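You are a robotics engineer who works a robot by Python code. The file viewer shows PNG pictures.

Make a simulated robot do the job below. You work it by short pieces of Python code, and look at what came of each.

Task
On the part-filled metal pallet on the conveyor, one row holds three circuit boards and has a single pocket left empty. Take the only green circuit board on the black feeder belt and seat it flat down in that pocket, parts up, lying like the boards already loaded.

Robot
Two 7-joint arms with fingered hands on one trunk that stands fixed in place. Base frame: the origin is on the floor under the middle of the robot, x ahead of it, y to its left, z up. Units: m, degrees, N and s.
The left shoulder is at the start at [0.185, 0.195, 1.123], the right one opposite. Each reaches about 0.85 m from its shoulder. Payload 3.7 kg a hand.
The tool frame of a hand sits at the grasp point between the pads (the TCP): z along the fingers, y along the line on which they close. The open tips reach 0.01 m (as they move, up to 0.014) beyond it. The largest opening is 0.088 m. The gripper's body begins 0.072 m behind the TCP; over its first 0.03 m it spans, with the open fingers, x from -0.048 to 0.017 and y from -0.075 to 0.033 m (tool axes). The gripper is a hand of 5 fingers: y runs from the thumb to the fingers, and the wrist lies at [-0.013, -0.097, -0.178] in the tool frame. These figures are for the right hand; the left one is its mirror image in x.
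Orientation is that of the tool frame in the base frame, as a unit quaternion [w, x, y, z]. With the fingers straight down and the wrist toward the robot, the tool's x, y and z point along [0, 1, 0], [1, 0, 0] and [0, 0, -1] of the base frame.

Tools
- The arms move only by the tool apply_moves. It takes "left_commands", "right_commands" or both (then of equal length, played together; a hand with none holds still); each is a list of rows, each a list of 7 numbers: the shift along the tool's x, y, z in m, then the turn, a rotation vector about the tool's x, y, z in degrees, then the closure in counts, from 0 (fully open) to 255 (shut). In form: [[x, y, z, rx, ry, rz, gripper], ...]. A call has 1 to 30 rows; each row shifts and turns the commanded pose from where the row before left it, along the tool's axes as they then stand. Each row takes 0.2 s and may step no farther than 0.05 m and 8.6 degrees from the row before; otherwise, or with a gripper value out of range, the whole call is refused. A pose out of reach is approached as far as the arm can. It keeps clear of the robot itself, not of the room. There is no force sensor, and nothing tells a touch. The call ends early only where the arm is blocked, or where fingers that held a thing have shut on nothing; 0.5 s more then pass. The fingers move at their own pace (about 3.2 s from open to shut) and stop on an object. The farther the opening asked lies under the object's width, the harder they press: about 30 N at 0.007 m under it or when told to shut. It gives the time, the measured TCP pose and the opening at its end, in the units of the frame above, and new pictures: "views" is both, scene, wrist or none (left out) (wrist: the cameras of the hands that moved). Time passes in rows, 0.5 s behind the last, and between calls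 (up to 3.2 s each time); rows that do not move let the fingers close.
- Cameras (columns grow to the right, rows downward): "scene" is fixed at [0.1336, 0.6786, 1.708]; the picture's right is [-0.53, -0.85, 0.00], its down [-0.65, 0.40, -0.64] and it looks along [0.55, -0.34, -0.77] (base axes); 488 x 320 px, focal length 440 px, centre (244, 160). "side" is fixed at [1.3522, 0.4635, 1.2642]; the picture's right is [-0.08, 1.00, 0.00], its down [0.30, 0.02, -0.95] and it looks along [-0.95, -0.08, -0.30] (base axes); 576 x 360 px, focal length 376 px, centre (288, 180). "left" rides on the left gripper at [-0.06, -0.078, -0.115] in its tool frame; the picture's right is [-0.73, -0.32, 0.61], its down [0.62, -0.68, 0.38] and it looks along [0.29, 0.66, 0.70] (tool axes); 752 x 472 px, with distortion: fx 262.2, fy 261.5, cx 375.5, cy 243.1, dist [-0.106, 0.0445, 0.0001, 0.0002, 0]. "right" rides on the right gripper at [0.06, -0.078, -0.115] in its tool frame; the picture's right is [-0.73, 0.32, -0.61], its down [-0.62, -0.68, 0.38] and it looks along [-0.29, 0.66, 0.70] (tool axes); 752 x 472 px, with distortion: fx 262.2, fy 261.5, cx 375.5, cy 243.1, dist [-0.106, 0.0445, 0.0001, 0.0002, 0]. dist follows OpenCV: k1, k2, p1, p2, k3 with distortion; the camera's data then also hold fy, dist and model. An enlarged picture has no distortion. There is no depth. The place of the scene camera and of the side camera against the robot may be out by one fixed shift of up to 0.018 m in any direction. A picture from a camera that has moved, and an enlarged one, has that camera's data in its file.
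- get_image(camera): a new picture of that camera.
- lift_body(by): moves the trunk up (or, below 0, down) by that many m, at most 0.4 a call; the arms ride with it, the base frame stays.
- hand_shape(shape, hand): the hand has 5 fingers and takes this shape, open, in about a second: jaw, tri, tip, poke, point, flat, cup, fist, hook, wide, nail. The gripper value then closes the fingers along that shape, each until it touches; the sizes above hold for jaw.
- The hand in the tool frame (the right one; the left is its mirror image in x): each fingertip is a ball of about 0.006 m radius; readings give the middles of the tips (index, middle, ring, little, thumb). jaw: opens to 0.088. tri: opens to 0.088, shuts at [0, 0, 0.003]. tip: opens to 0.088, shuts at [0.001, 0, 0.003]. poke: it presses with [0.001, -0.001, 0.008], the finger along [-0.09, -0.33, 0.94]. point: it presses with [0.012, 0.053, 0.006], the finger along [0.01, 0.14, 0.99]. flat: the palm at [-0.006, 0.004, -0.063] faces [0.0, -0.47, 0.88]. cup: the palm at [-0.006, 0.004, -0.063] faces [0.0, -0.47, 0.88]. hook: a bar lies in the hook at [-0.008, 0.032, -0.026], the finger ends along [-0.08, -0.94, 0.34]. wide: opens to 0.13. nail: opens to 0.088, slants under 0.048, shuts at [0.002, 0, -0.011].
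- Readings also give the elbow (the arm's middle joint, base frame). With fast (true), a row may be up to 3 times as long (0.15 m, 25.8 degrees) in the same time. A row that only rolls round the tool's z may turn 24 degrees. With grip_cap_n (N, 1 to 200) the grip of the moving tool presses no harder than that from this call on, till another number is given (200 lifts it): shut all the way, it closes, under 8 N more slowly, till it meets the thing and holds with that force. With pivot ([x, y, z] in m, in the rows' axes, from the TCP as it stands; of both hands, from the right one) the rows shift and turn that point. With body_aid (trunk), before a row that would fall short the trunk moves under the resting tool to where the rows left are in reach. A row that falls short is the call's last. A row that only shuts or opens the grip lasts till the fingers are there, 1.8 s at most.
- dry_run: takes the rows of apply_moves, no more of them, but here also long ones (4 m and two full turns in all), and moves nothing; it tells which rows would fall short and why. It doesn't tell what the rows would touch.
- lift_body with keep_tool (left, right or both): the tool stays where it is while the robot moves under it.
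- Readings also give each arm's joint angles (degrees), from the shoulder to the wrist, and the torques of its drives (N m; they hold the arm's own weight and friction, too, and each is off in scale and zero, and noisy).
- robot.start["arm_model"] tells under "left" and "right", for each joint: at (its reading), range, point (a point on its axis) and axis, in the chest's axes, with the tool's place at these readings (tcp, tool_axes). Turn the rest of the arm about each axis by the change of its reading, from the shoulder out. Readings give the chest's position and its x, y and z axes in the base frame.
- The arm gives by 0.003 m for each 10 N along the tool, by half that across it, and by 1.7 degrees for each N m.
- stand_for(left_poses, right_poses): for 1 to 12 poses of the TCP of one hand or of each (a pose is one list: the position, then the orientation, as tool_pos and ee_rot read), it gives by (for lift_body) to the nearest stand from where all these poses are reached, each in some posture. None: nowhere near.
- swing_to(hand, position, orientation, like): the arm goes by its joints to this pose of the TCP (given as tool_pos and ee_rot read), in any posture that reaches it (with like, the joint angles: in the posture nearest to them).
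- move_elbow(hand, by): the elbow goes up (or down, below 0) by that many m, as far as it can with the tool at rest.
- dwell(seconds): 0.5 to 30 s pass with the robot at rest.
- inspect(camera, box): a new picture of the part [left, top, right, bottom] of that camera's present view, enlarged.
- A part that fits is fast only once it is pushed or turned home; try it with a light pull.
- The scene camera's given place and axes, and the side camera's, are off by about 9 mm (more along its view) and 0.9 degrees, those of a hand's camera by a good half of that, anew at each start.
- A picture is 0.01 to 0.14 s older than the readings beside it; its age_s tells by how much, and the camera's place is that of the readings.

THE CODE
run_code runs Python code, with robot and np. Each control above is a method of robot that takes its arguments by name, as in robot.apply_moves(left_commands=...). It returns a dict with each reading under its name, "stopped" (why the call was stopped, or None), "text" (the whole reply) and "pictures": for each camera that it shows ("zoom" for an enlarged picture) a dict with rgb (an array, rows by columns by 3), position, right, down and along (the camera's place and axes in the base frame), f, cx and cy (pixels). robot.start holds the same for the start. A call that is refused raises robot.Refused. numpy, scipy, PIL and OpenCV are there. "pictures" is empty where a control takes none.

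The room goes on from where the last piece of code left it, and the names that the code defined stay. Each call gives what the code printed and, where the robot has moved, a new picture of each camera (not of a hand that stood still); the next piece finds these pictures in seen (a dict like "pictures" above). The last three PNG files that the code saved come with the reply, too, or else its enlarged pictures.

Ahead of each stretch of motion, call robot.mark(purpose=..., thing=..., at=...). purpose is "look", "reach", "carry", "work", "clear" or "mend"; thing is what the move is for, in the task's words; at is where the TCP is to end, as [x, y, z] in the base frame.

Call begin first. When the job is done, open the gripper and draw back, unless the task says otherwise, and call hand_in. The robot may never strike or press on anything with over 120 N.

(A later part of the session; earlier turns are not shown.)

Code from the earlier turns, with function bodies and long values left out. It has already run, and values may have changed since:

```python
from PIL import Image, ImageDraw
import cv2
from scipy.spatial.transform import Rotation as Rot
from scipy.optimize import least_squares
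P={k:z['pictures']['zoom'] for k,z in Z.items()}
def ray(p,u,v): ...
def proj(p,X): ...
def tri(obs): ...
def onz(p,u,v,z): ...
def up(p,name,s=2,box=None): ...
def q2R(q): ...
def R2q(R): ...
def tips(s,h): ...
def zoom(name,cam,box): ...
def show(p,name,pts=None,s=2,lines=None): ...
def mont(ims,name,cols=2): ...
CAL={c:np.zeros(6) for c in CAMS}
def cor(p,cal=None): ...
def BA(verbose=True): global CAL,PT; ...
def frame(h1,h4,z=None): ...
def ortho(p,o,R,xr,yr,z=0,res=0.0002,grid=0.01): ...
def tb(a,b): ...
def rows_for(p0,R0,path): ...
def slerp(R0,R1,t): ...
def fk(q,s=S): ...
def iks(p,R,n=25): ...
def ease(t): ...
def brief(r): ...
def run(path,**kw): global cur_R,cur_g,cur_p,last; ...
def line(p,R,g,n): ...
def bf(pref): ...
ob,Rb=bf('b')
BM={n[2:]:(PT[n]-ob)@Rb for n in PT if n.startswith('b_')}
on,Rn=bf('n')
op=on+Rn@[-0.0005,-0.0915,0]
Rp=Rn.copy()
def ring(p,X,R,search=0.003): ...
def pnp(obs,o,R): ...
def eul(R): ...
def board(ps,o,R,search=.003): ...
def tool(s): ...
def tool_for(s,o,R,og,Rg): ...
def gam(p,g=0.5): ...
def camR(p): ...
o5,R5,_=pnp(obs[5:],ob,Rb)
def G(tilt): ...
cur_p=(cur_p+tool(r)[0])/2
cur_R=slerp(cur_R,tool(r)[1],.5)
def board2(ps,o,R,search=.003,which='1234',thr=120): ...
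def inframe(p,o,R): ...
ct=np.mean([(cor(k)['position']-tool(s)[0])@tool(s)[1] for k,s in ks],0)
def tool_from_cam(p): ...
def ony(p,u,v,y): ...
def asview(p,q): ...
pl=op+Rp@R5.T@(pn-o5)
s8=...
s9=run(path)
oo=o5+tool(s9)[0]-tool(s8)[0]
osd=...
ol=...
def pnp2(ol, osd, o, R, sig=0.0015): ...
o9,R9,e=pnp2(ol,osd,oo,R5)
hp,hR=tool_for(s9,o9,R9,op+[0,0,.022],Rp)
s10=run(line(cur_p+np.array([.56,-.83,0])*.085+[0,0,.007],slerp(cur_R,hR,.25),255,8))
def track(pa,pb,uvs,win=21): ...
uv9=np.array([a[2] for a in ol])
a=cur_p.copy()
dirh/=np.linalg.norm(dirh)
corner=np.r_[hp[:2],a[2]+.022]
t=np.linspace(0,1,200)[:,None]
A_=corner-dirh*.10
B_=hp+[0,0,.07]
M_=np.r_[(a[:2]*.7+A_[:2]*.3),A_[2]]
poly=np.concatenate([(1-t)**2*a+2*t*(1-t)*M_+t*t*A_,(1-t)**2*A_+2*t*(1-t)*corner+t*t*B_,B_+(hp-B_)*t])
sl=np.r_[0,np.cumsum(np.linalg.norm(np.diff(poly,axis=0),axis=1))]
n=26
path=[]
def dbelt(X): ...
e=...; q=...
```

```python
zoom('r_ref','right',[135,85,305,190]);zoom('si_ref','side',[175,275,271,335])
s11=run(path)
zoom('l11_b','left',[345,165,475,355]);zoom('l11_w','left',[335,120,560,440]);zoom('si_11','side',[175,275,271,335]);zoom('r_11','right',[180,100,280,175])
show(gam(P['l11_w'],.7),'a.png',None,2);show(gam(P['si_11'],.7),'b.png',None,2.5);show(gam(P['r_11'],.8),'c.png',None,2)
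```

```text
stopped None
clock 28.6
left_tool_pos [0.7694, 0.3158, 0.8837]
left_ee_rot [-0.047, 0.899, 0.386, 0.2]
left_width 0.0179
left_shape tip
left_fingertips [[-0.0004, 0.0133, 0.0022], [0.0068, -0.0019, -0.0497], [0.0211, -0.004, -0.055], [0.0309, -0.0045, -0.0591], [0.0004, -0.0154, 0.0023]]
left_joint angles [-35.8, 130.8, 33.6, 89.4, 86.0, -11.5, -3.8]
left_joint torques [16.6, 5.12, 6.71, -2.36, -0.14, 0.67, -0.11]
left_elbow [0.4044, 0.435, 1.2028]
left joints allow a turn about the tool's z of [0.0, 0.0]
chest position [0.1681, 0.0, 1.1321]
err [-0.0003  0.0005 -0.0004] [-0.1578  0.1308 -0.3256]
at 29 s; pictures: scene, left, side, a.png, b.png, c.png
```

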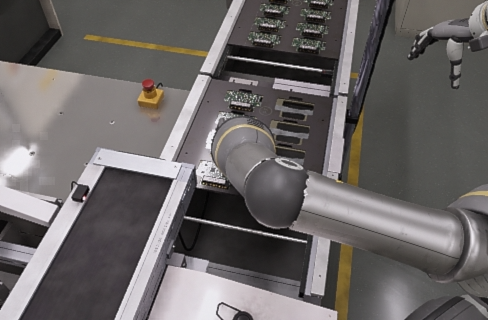

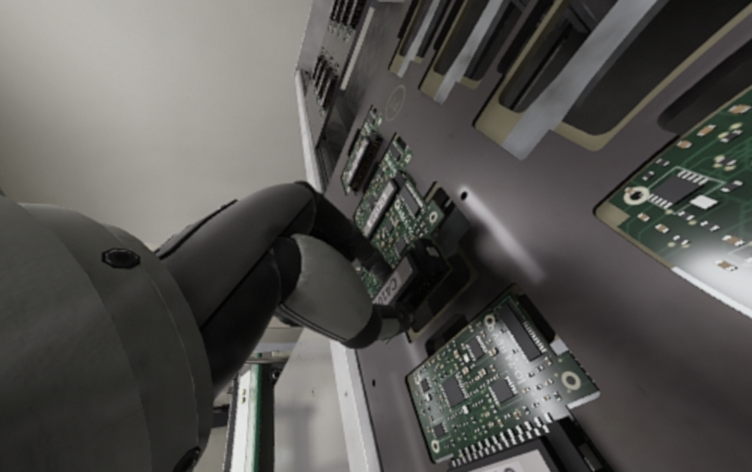

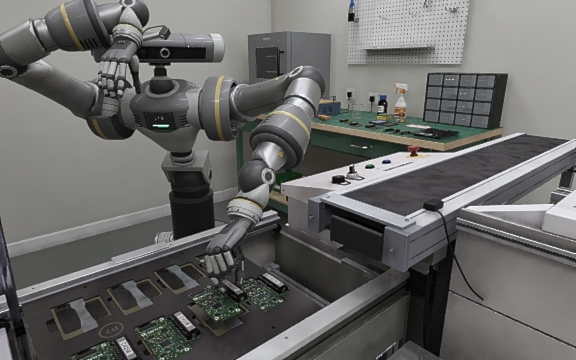

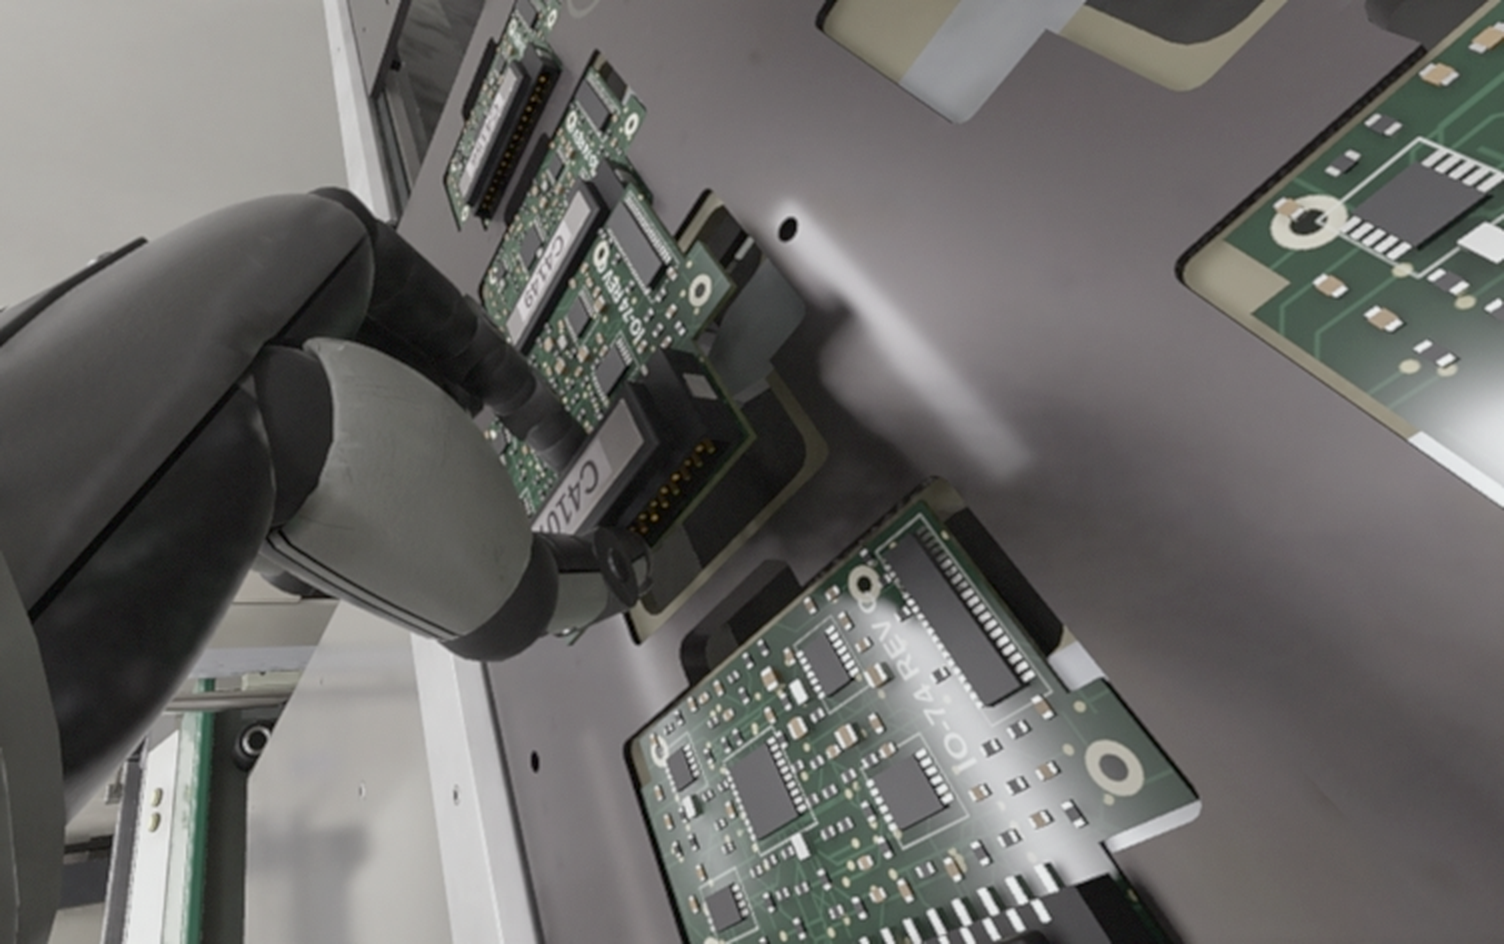

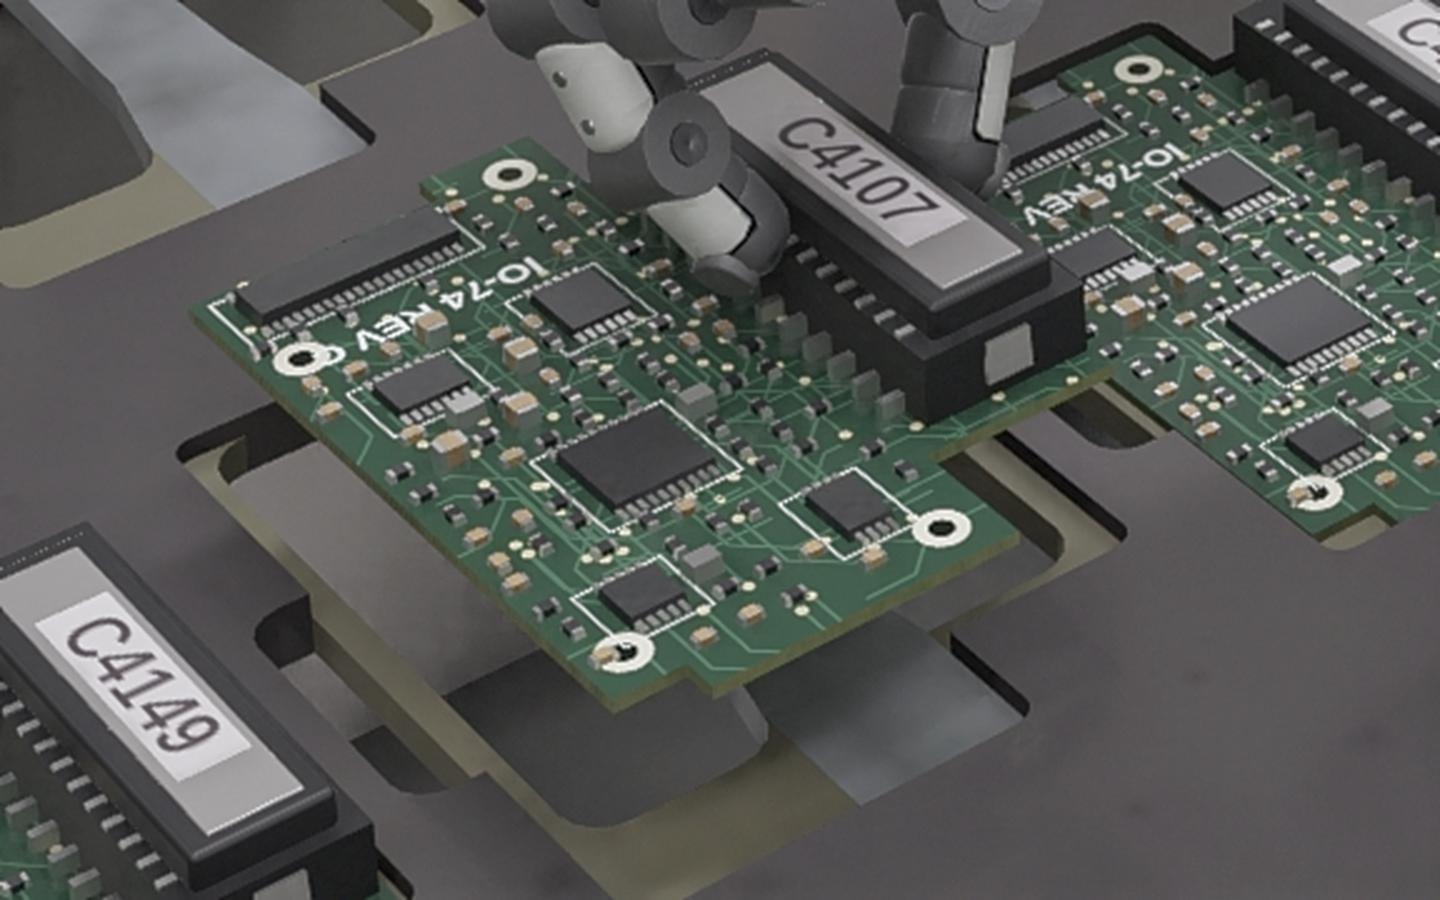

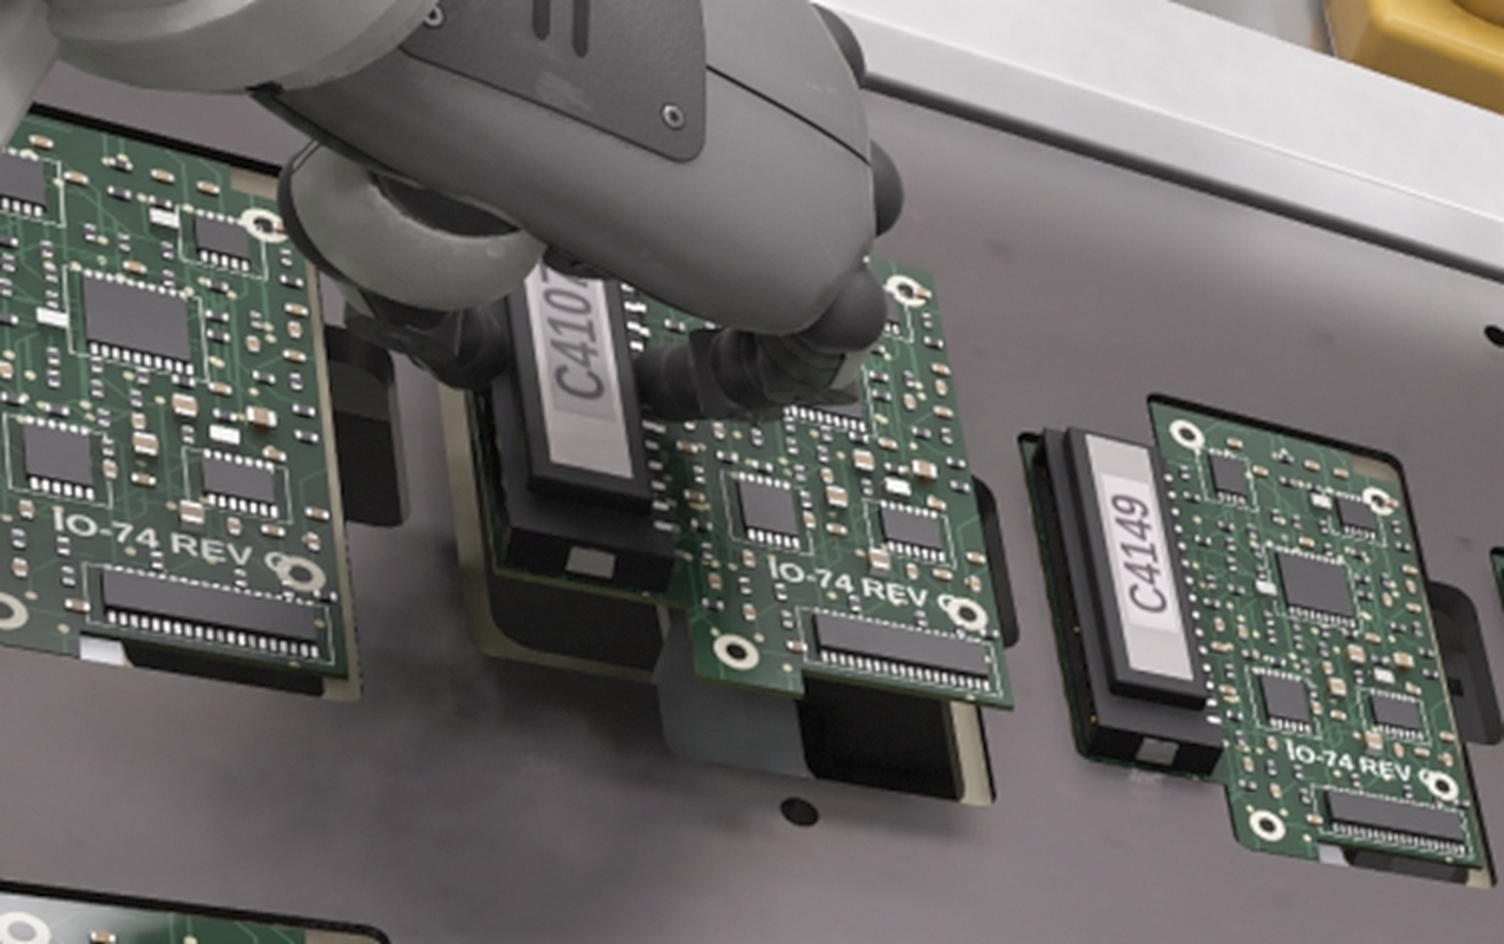

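```python
zoom('si_N','side',[210,260,306,320]);zoom('si_M','side',[115,300,211,360]);zoom('r_N','right',[135,95,225,165]);zoom('r_M','right',[225,115,335,185])
zoom('l_N','left',[400,290,600,465]);zoom('l_M','left',[335,110,480,260])
oM=on+Rn@[-.001,-.183,0]
FIX=[]
def rings(k,o,R,which,search=.003):
    out=[]
    for i in which:
        uv,s=ring(cor(k),o+R@BM['h'+i],R,search);out.append((k,'h'+i,uv));print(k,i,uv,round(s))
    return out
oN_=rings('si_N',on,Rn,'124')+rings('si_p2',on,Rn,'23')+rings('r_N',on,Rn,'234')+rings('l_N',on,Rn,'1234',.006)
oM_=rings('si_M',oM,Rn,'1234')+rings('r_M',oM,Rn,'1234')+rings('l_M',oM,Rn,'34',.008)
oH=op+[0,0,.022]
oH_=rings('si_11',oH,Rn,'1234',.006)+rings('r_11',oH,Rn,'234',.006)+rings('l11_b',oH,Rn,'34',.006)
print(P['r_ref']['position'],P['r_11']['position'],P['r_N']['position'],P['r_p']['position'],P['l11_b']['position'],P['l_N']['position'])
def patches(L,name):
    ims=[]
    for k,n,uv in L:
        im=Image.fromarray(np.asarray(P[k]['rgb']).astype(np.uint8)).transform((160,160),Image.EXTENT,(uv[0]-20,uv[1]-20,uv[0]+20,uv[1]+20),Image.BICUBIC)
        d=ImageDraw.Draw(im);d.line([74,80,86,80],fill='red');d.line([80,74,80,86],fill='red');d.text((2,2),k+n,fill='yellow');ims.append(im)
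    mont(ims,name,8)
patches(oN_+oM_+oH_,'a.png')
```

```text
si_N 1 [424.3513 244.5473] 313
si_N 2 [316.404  287.1238] 226
si_N 4 [245.5083 117.6947] 234
si_p2 2 [526.5446 149.1876] 221
si_p2 3 [390.9826  44.8127] 303
r_N 2 [441.5777 155.4114] 270
r_N 3 [461.797  344.4255] 200
r_N 4 [299.2562 364.086 ] 228
l_N 1 [206.2203 417.8132] 241
l_N 2 [156.6103 233.263 ] 126
l_N 3 [340.5355  82.6486] 190
l_N 4 [564.5023 247.056 ] 172
si_M 1 [431.4763 296.4279] 337
si_M 2 [280.9918 357.4286] 163
si_M 3 [170.4299 207.7844] 319
si_M 4 [279.288  115.7491] 347
r_M 1 [283.053  126.5208] 275
r_M 2 [386.952 162.787] 213
r_M 3 [421.9572 318.2253] 278
r_M 4 [326.7249 339.8253] 303
l_M 3 [310.3936 155.5593] 219
l_M 4 [375.7647 160.0867] 264
si_11 1 [376.865  211.3651] 342
si_11 2 [249.8155 261.0969] 238
si_11 3 [120.5724 143.5779] 304
si_11 4 [203.8846  69.7656] 265
r_11 2 [452.94   145.3629] 218
r_11 3 [483.7015 307.0161] 254
r_11 4 [368.1949 325.9683] 270
l11_b 3 [343.8203  98.873 ] 236
l11_b 4 [429.8294 130.8085] 225
[0.4088 0.0933 1.3101] [0.4088 0.0932 1.3101] [0.4088 0.0932 1.3101] [0.4088 0.0932 1.3101] [0.6399 0.3029 0.9596] [0.6399 0.3029 0.9596]
at 29 s; pictures: a.png
```

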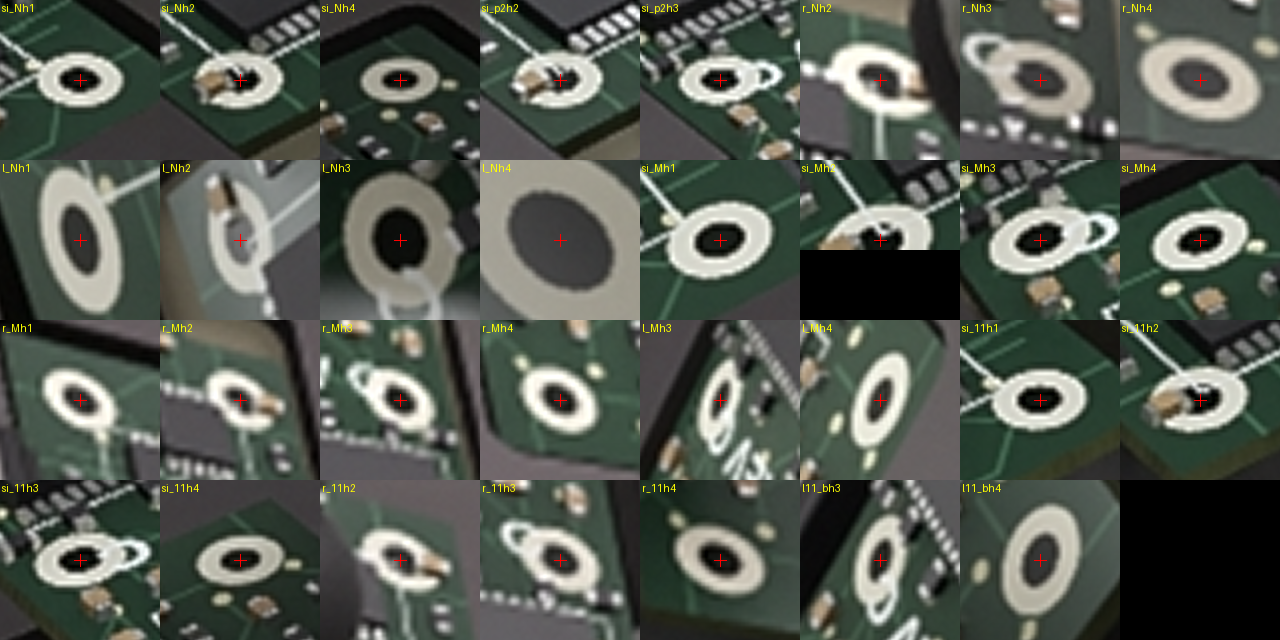

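```python
oM_=[a for a in oM_ if not(a[0]=='si_M' and a[1]=='h2')]
oN_+=rings('r_ref',on,Rn,'1')
def local(oN_,oM_,oH_,oH):
    cs=['side','right','left']
    def un(x):
        cal=dict(CAL)
        for i,c in enumerate(cs):cal[c]=CAL[c]+x[6*i:6*i+6]
        M=(oM+Rn@[x[18],x[19],0],Rn@Rot.from_rotvec([0,0,x[20]]).as_matrix())
        H=(oH+x[21:24],Rn@Rot.from_rotvec(x[24:27]).as_matrix())
        bm=dict(BM);bm['h2']=BM['h2']+[x[27],x[28],0];bm['h3']=BM['h3']+[x[29],x[30],0]
        return cal,M,H,bm
    def f(x):
        cal,M,H,bm=un(x);r=[]
        for L,(o,R) in((oN_,(on,Rn)),(oM_,M),(oH_,H)):
            for k,n,uv in L:r+=list((proj(cor(k,cal),o+R@bm[n])[0]-uv)/.25)
        return np.r_[r,x[:18]/np.tile([.004]*3+[.006]*3,3),x[27:]/.0003]
    r=least_squares(f,np.zeros(31),x_scale=.01);sd=np.sqrt(np.diag(np.linalg.inv(r.jac.T@r.jac)))
    print((r.fun[:-22]*.25).round(1));print('sdH',sd[21:27],r.x[27:])
    return un(r.x)
LC,M,H,bm=local(oN_,oM_,oH_,oH)
print('M',(M[0]-on)@Rn,eul(Rn.T@M[1]));print('H',(H[0]-on)@Rn,eul(Rn.T@H[1]))
print((tips(s11,'left')[[0,4]]-H[0])@H[1])
op=(on+M[0])/2;Rp=slerp(Rn,M[1],.5)
mont([ortho(cor('si_11',LC),H[0],H[1],(-.06,.06),(-.05,.04),res=.00016),ortho(cor('r_11',LC),H[0],H[1],(-.06,.06),(-.05,.04),res=.00016),
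ortho(cor('si_p2',LC),op,Rp,(-.06,.06),(-.05,.04),z=.0013,res=.00016),ortho(cor('r_p2',LC),op,Rp,(-.06,.06),(-.05,.04),z=.0013,res=.00016)],'a.png')
print('holeB',(tri([(cor('si_p',LC),129.5,143.5),(cor('r_11',LC),799/2,812/2),(cor('l11_w',LC),788/2,229/2)])[0]-op)@Rp)
```

```text
r_ref 1 [140.6033 113.4779] 299
[-0.1  0.1  0.1  0.   0.1 -0.  -0.  -0.   0.1  0.   0.2  0.1 -0.1 -0.1  0.  -0.1 -0.1  0.1  0.  -0.1 -0.  -0.1  0.1 -0.1 -0.2 -0.1  0.1  0.   0.  -0.   0.
  0.1  0.1  0.1 -0.1 -0.   0.1 -0.1  0.  -0.2  0.1 -0.2  0.1 -0.  -0.2  0.   0.1 -0.1 -0.1 -0.  -0.1 -0.1 -0.1  0.  -0.1  0.2  0.1  0.2 -0.1  0.2 -0.1  0.2]
sdH [0.0001 0.0001 0.0001 0.0018 0.0011 0.0008] [ 0.0003  0.      0.0001 -0.0002]
M [-0.0003 -0.1839  0.    ] [0.0287 0.     0.    ]
H [-0.0016 -0.0911  0.0229] [ 0.6255 -0.2265 -0.0281]
[[-0.0043  0.0063  0.011 ]
 [-0.0035  0.035   0.0093]]
holeB [-0.061  -0.0112  0.0015]
at 29 s; pictures: a.png
```

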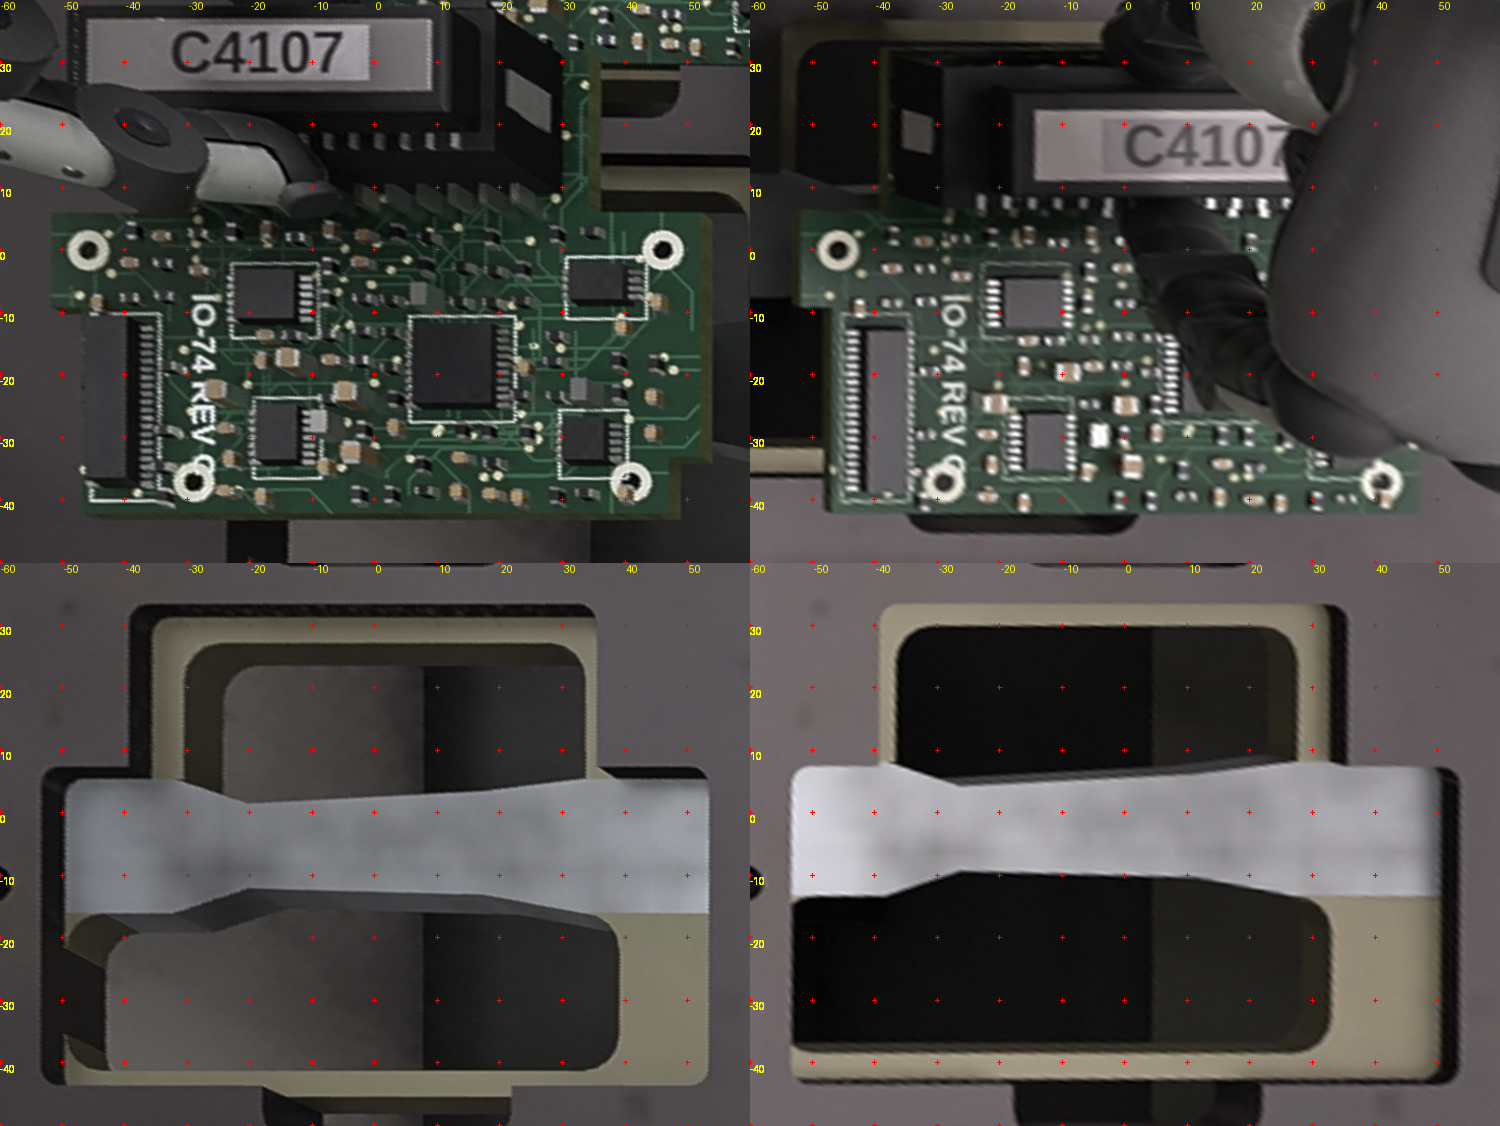

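```python
def goal(s,H,og,Rg):
    # commanded pose that takes the board from H to (og,Rg)
    D=Rg@H[1].T;tp=tool(s)[0]
    return cur_p+(og+D@(tp-H[0]))-tp,D@cur_R
gp,gR=goal(s11,H,op+[0,0,.0048],Rp)
robot.mark(purpose='carry',thing='green circuit board into the empty pocket',at=[float(a) for a in gp-[0,0,.0048]])
d=gp-cur_p
s12=run([(cur_p+np.r_[d[:2]*a,d[2]*b],slerp(cur_R,gR,a),255) for a,b in[(.4,.15),(.8,.45),(1,.75),(1,.93),(1,1)]])
def measure(tag,oH):
    zoom('si_'+tag,'side',[175,281,271,341]);zoom('r_'+tag,'right',[180,105,280,180]);zoom('l_'+tag,'left',[345,165,475,355])
    zoom('lN_'+tag,'left',[370,260,600,470]);zoom('lM_'+tag,'left',[325,100,470,250])
    N=[a for a in oN_ if a[0][0]!='l']+rings('lN_'+tag,on,Rn,'134',.005)
    M_=[a for a in oM_ if a[0][0]!='l']+rings('lM_'+tag,oM,Rn,'4',.008)
    H_=rings('si_'+tag,oH,Rn,'1234')+rings('r_'+tag,oH,Rn,'234')+rings('l_'+tag,oH,Rn,'34',.005)
    patches(N[-3:]+M_[-1:]+H_,'c.png')
    LC,M,H,bm=local(N,M_,H_,oH);print('H',(H[0]-op)@Rp,eul(Rp.T@H[1]))
    show(gam(P['si_'+tag],.7),'a.png',None,2.5);show(gam(P['r_'+tag],.8),'b.png',None,2)
    return H
H=measure('12',op+[0,0,.0048])
```

```text
stopped None
clock 29.9
left_tool_pos [0.7715, 0.3154, 0.8654]
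left_ee_rot [-0.05, 0.902, 0.381, 0.198]
left_width 0.0179
left_shape tip
left_fingertips [[-0.0004, 0.0133, 0.0022], [0.0068, -0.0019, -0.0497], [0.0211, -0.004, -0.055], [0.0309, -0.0045, -0.0591], [0.0004, -0.0154, 0.0023]]
left_joint angles [-39.1, 131.5, 34.8, 87.8, 85.2, -10.5, -4.0]
left_joint torques [16.74, 4.35, 6.7, -2.41, -0.15, 0.72, -0.14]
left_elbow [0.4066, 0.434, 1.1952]
left joints allow a turn about the tool's z of [0.0, 0.0]
chest position [0.1675, 0.0002, 1.1326]
err [-0.0001 -0.0005 -0.0007] [ 0.3202  0.2805 -0.1561]
lN_12 1 [216.1284 440.7033] 196
lN_12 3 [329.4193 135.5504] 203
lN_12 4 [522.5305 288.6548] 103
lM_12 4 [349.3281 173.1059] 219
si_12 1 [373.2093 235.7066] 342
si_12 2 [246.7079 287.3307] 240
si_12 3 [120.3681 164.5979] 308
si_12 4 [204.1409  87.7078] 273
r_12 2 [446.376  155.1118] 239
r_12 3 [474.3841 313.9701] 266
r_12 4 [360.7093 333.0141] 295
l_12 3 [343.9052  98.9214] 216
l_12 4 [429.858  130.8921] 205
[-0.1  0.1  0.1 -0.1 -0.  -0.  -0.1 -0.1 -0.1  0.1  0.1  0.1 -0.1  0.1 -0.1  0.2 -0.1 -0.1  0.1  0.1  0.   0.  -0.2  0.  -0.1  0.  -0.  -0.  -0.   0.1  0.1
  0.1 -0.2 -0.   0.   0.  -0.1  0.1 -0.2  0.   0.   0.1  0.1  0.   0.1  0.1  0.1 -0.2  0.2 -0.1  0.1 -0.1  0.2 -0.2  0.1 -0.1  0.3 -0.1]
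sdH [0.0001 0.0001 0.0001 0.0018 0.0011 0.0008] [ 0.0002  0.0001  0.0001 -0.0001]
H [-0.0014 -0.0005  0.0044] [ 0.065  -0.1192  0.5628]
at 30 s; pictures: scene, left, side, c.png, a.png, b.png
```

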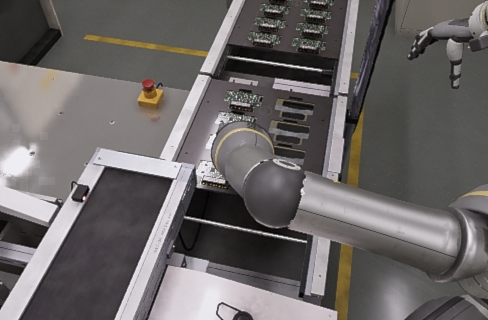

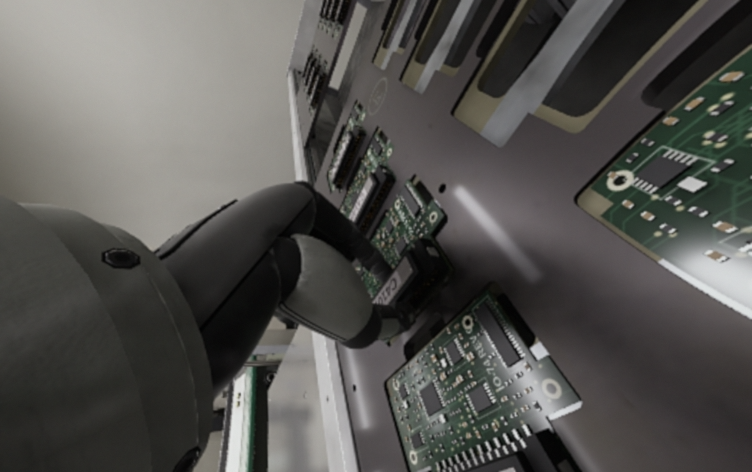

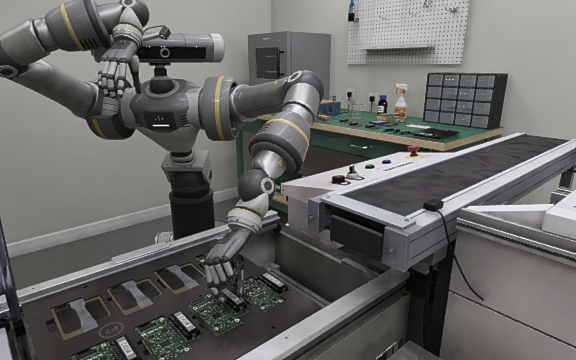

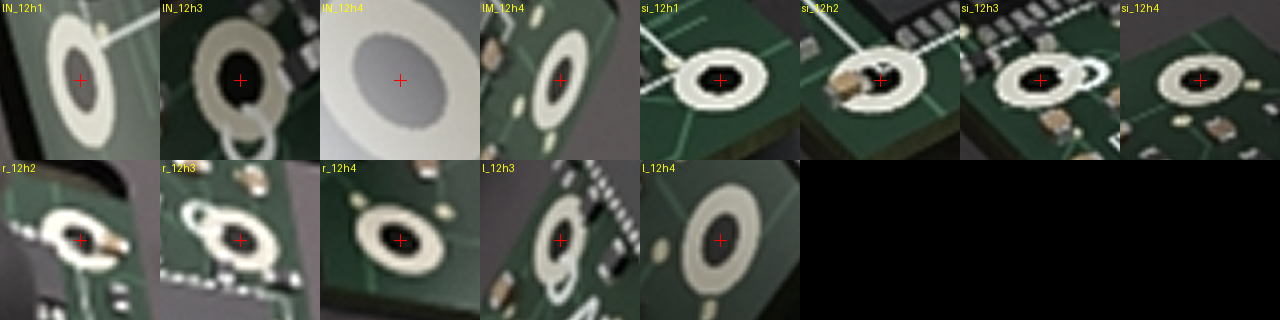

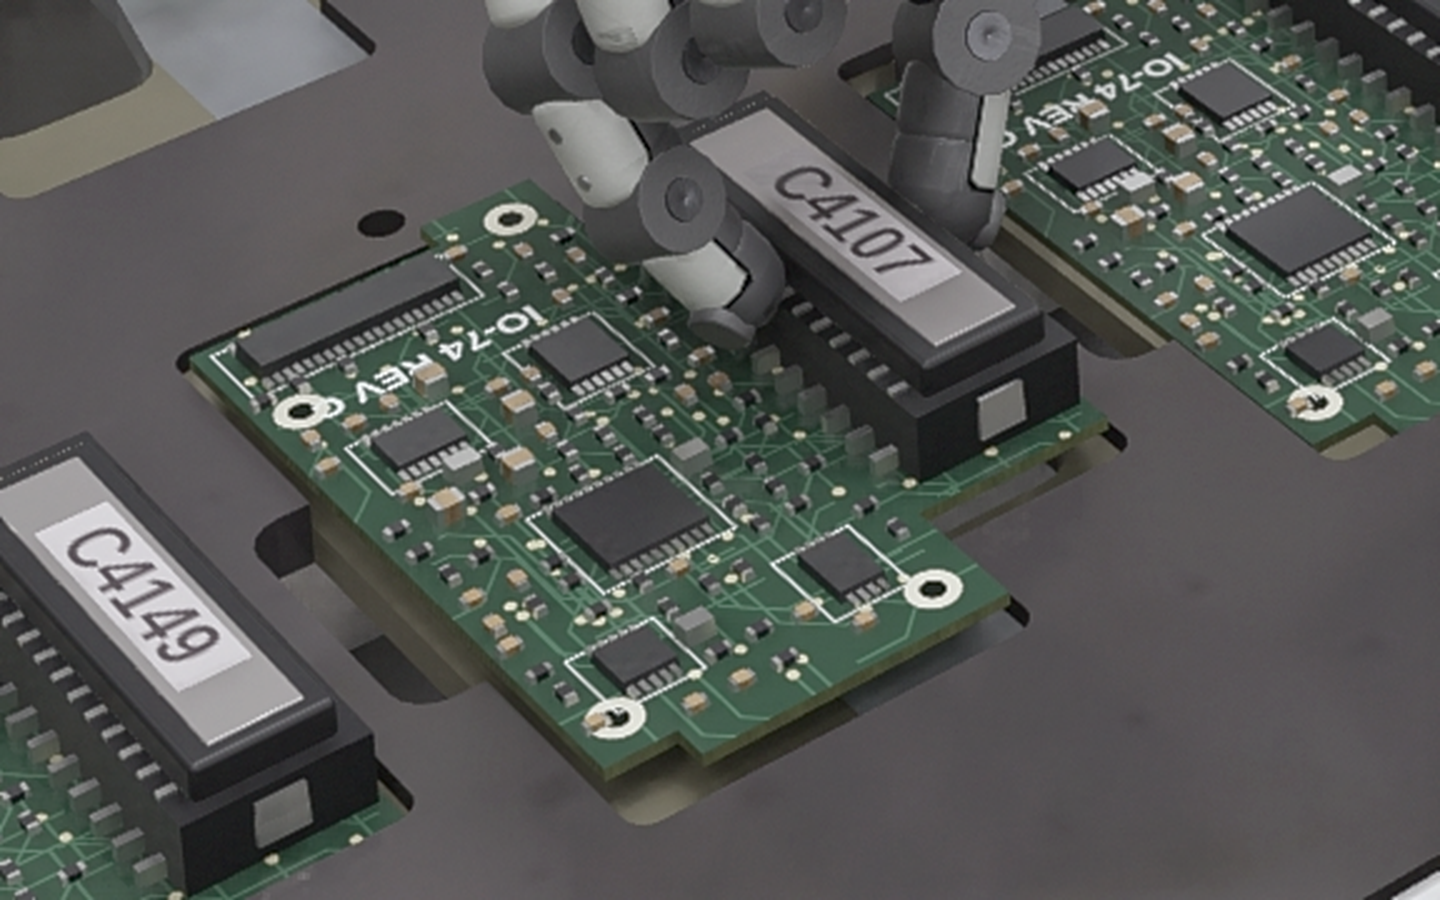

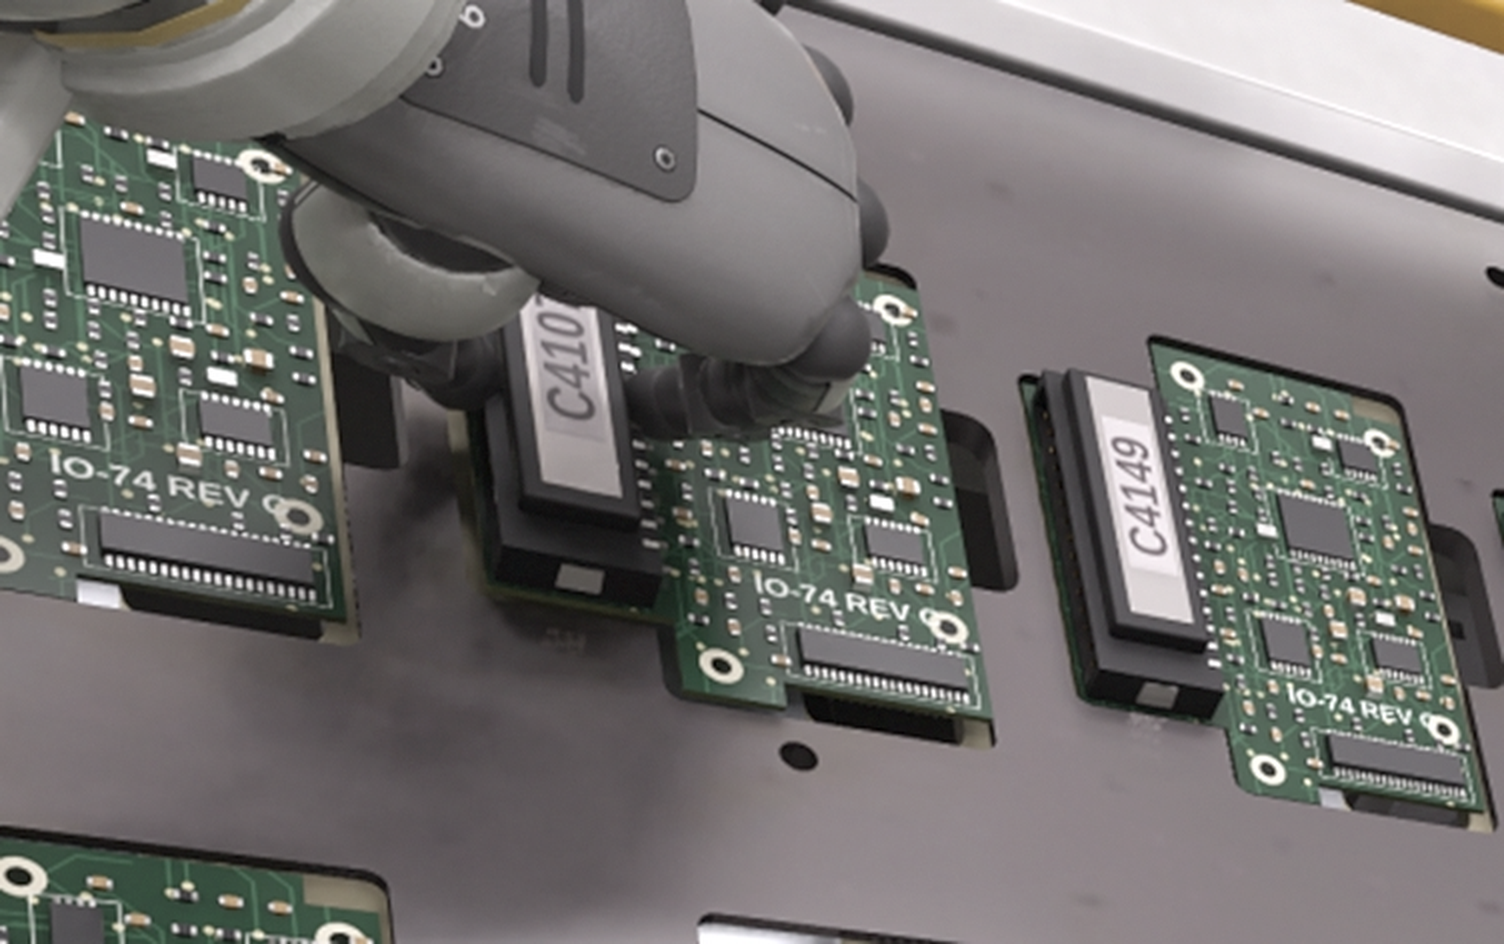

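```python
gp,gR=goal(s12,H,op+Rp@[.0001,0,0],slerp(H[1],Rp,.6))
d=gp-cur_p;print(d@Rp)
s13=run([(cur_p+np.r_[d[:2]*a,d[2]*b],slerp(cur_R,gR,a),255) for a,b in[(.7,.03),(1,.12),(1,.3),(1,.55),(1,.8),(1,1)]])
H=measure('13',op)
```

```text
[ 0.0016  0.0006 -0.0046]
stopped None
clock 31.5
left_tool_pos [0.7711, 0.3174, 0.8601]
left_ee_rot [-0.043, 0.903, 0.379, 0.197]
left_width 0.0179
left_shape tip
left_fingertips [[-0.0004, 0.0133, 0.0022], [0.0068, -0.0019, -0.0497], [0.0211, -0.004, -0.055], [0.0309, -0.0045, -0.0591], [0.0004, -0.0154, 0.0023]]
left_joint angles [-40.1, 131.0, 35.2, 86.9, 90.7, -9.5, -10.2]
left_joint torques [16.92, 4.45, 6.33, -1.66, -0.01, 0.43, -0.12]
left_elbow [0.4071, 0.4335, 1.1893]
left joints allow a turn about the tool's z of [0.0, 0.0]
chest position [0.1676, 0.0, 1.1326]
err [-0.0012 -0.     -0.0014] [-0.0862 -0.0676  0.0421]
lN_13 1 [202.1496 437.7878] 203
lN_13 3 [317.1793 121.9337] 188
lN_13 4 [510.2751 271.8711] 109
lM_13 4 [339.8122 162.791 ] 226
si_13 1 [380.6281 251.2982] 343
si_13 2 [253.4482 301.894 ] 237
si_13 3 [130.1665 176.1851] 299
si_13 4 [215.023   99.2884] 277
r_13 2 [440.7546 158.8289] 220
r_13 3 [465.1026 316.2437] 254
r_13 4 [350.3193 333.9628] 287
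l_13 3 [345.5099  99.1223] 238
l_13 4 [430.8068 132.0143] 230
[-0.   0.1  0.1 -0.   0.1 -0.   0.  -0.1  0.1  0.   0.3  0.1  0.1  0.1  0.   0.2 -0.2 -0.2  0.  -0.  -0.  -0.  -0.1  0.1  0.2  0.   0.  -0.1  0.   0.   0.2
  0.2 -0.1  0.1  0.1  0.1  0.1  0.1 -0.2  0.1 -0.2  0.  -0.1  0.  -0.1  0.1 -0.2  0.  -0.2 -0.2 -0.2 -0.3 -0.1 -0.3  0.1 -0.1  0.2 -0.1]
sdH [0.0001 0.0001 0.0001 0.0018 0.0011 0.0008] [ 0.0003  0.      0.0001 -0.0001]
H [0.0007 0.0008 0.0002] [-0.8055 -0.0086  0.4081]
at 31 s; pictures: scene, left, side, c.png, a.png, b.png
```

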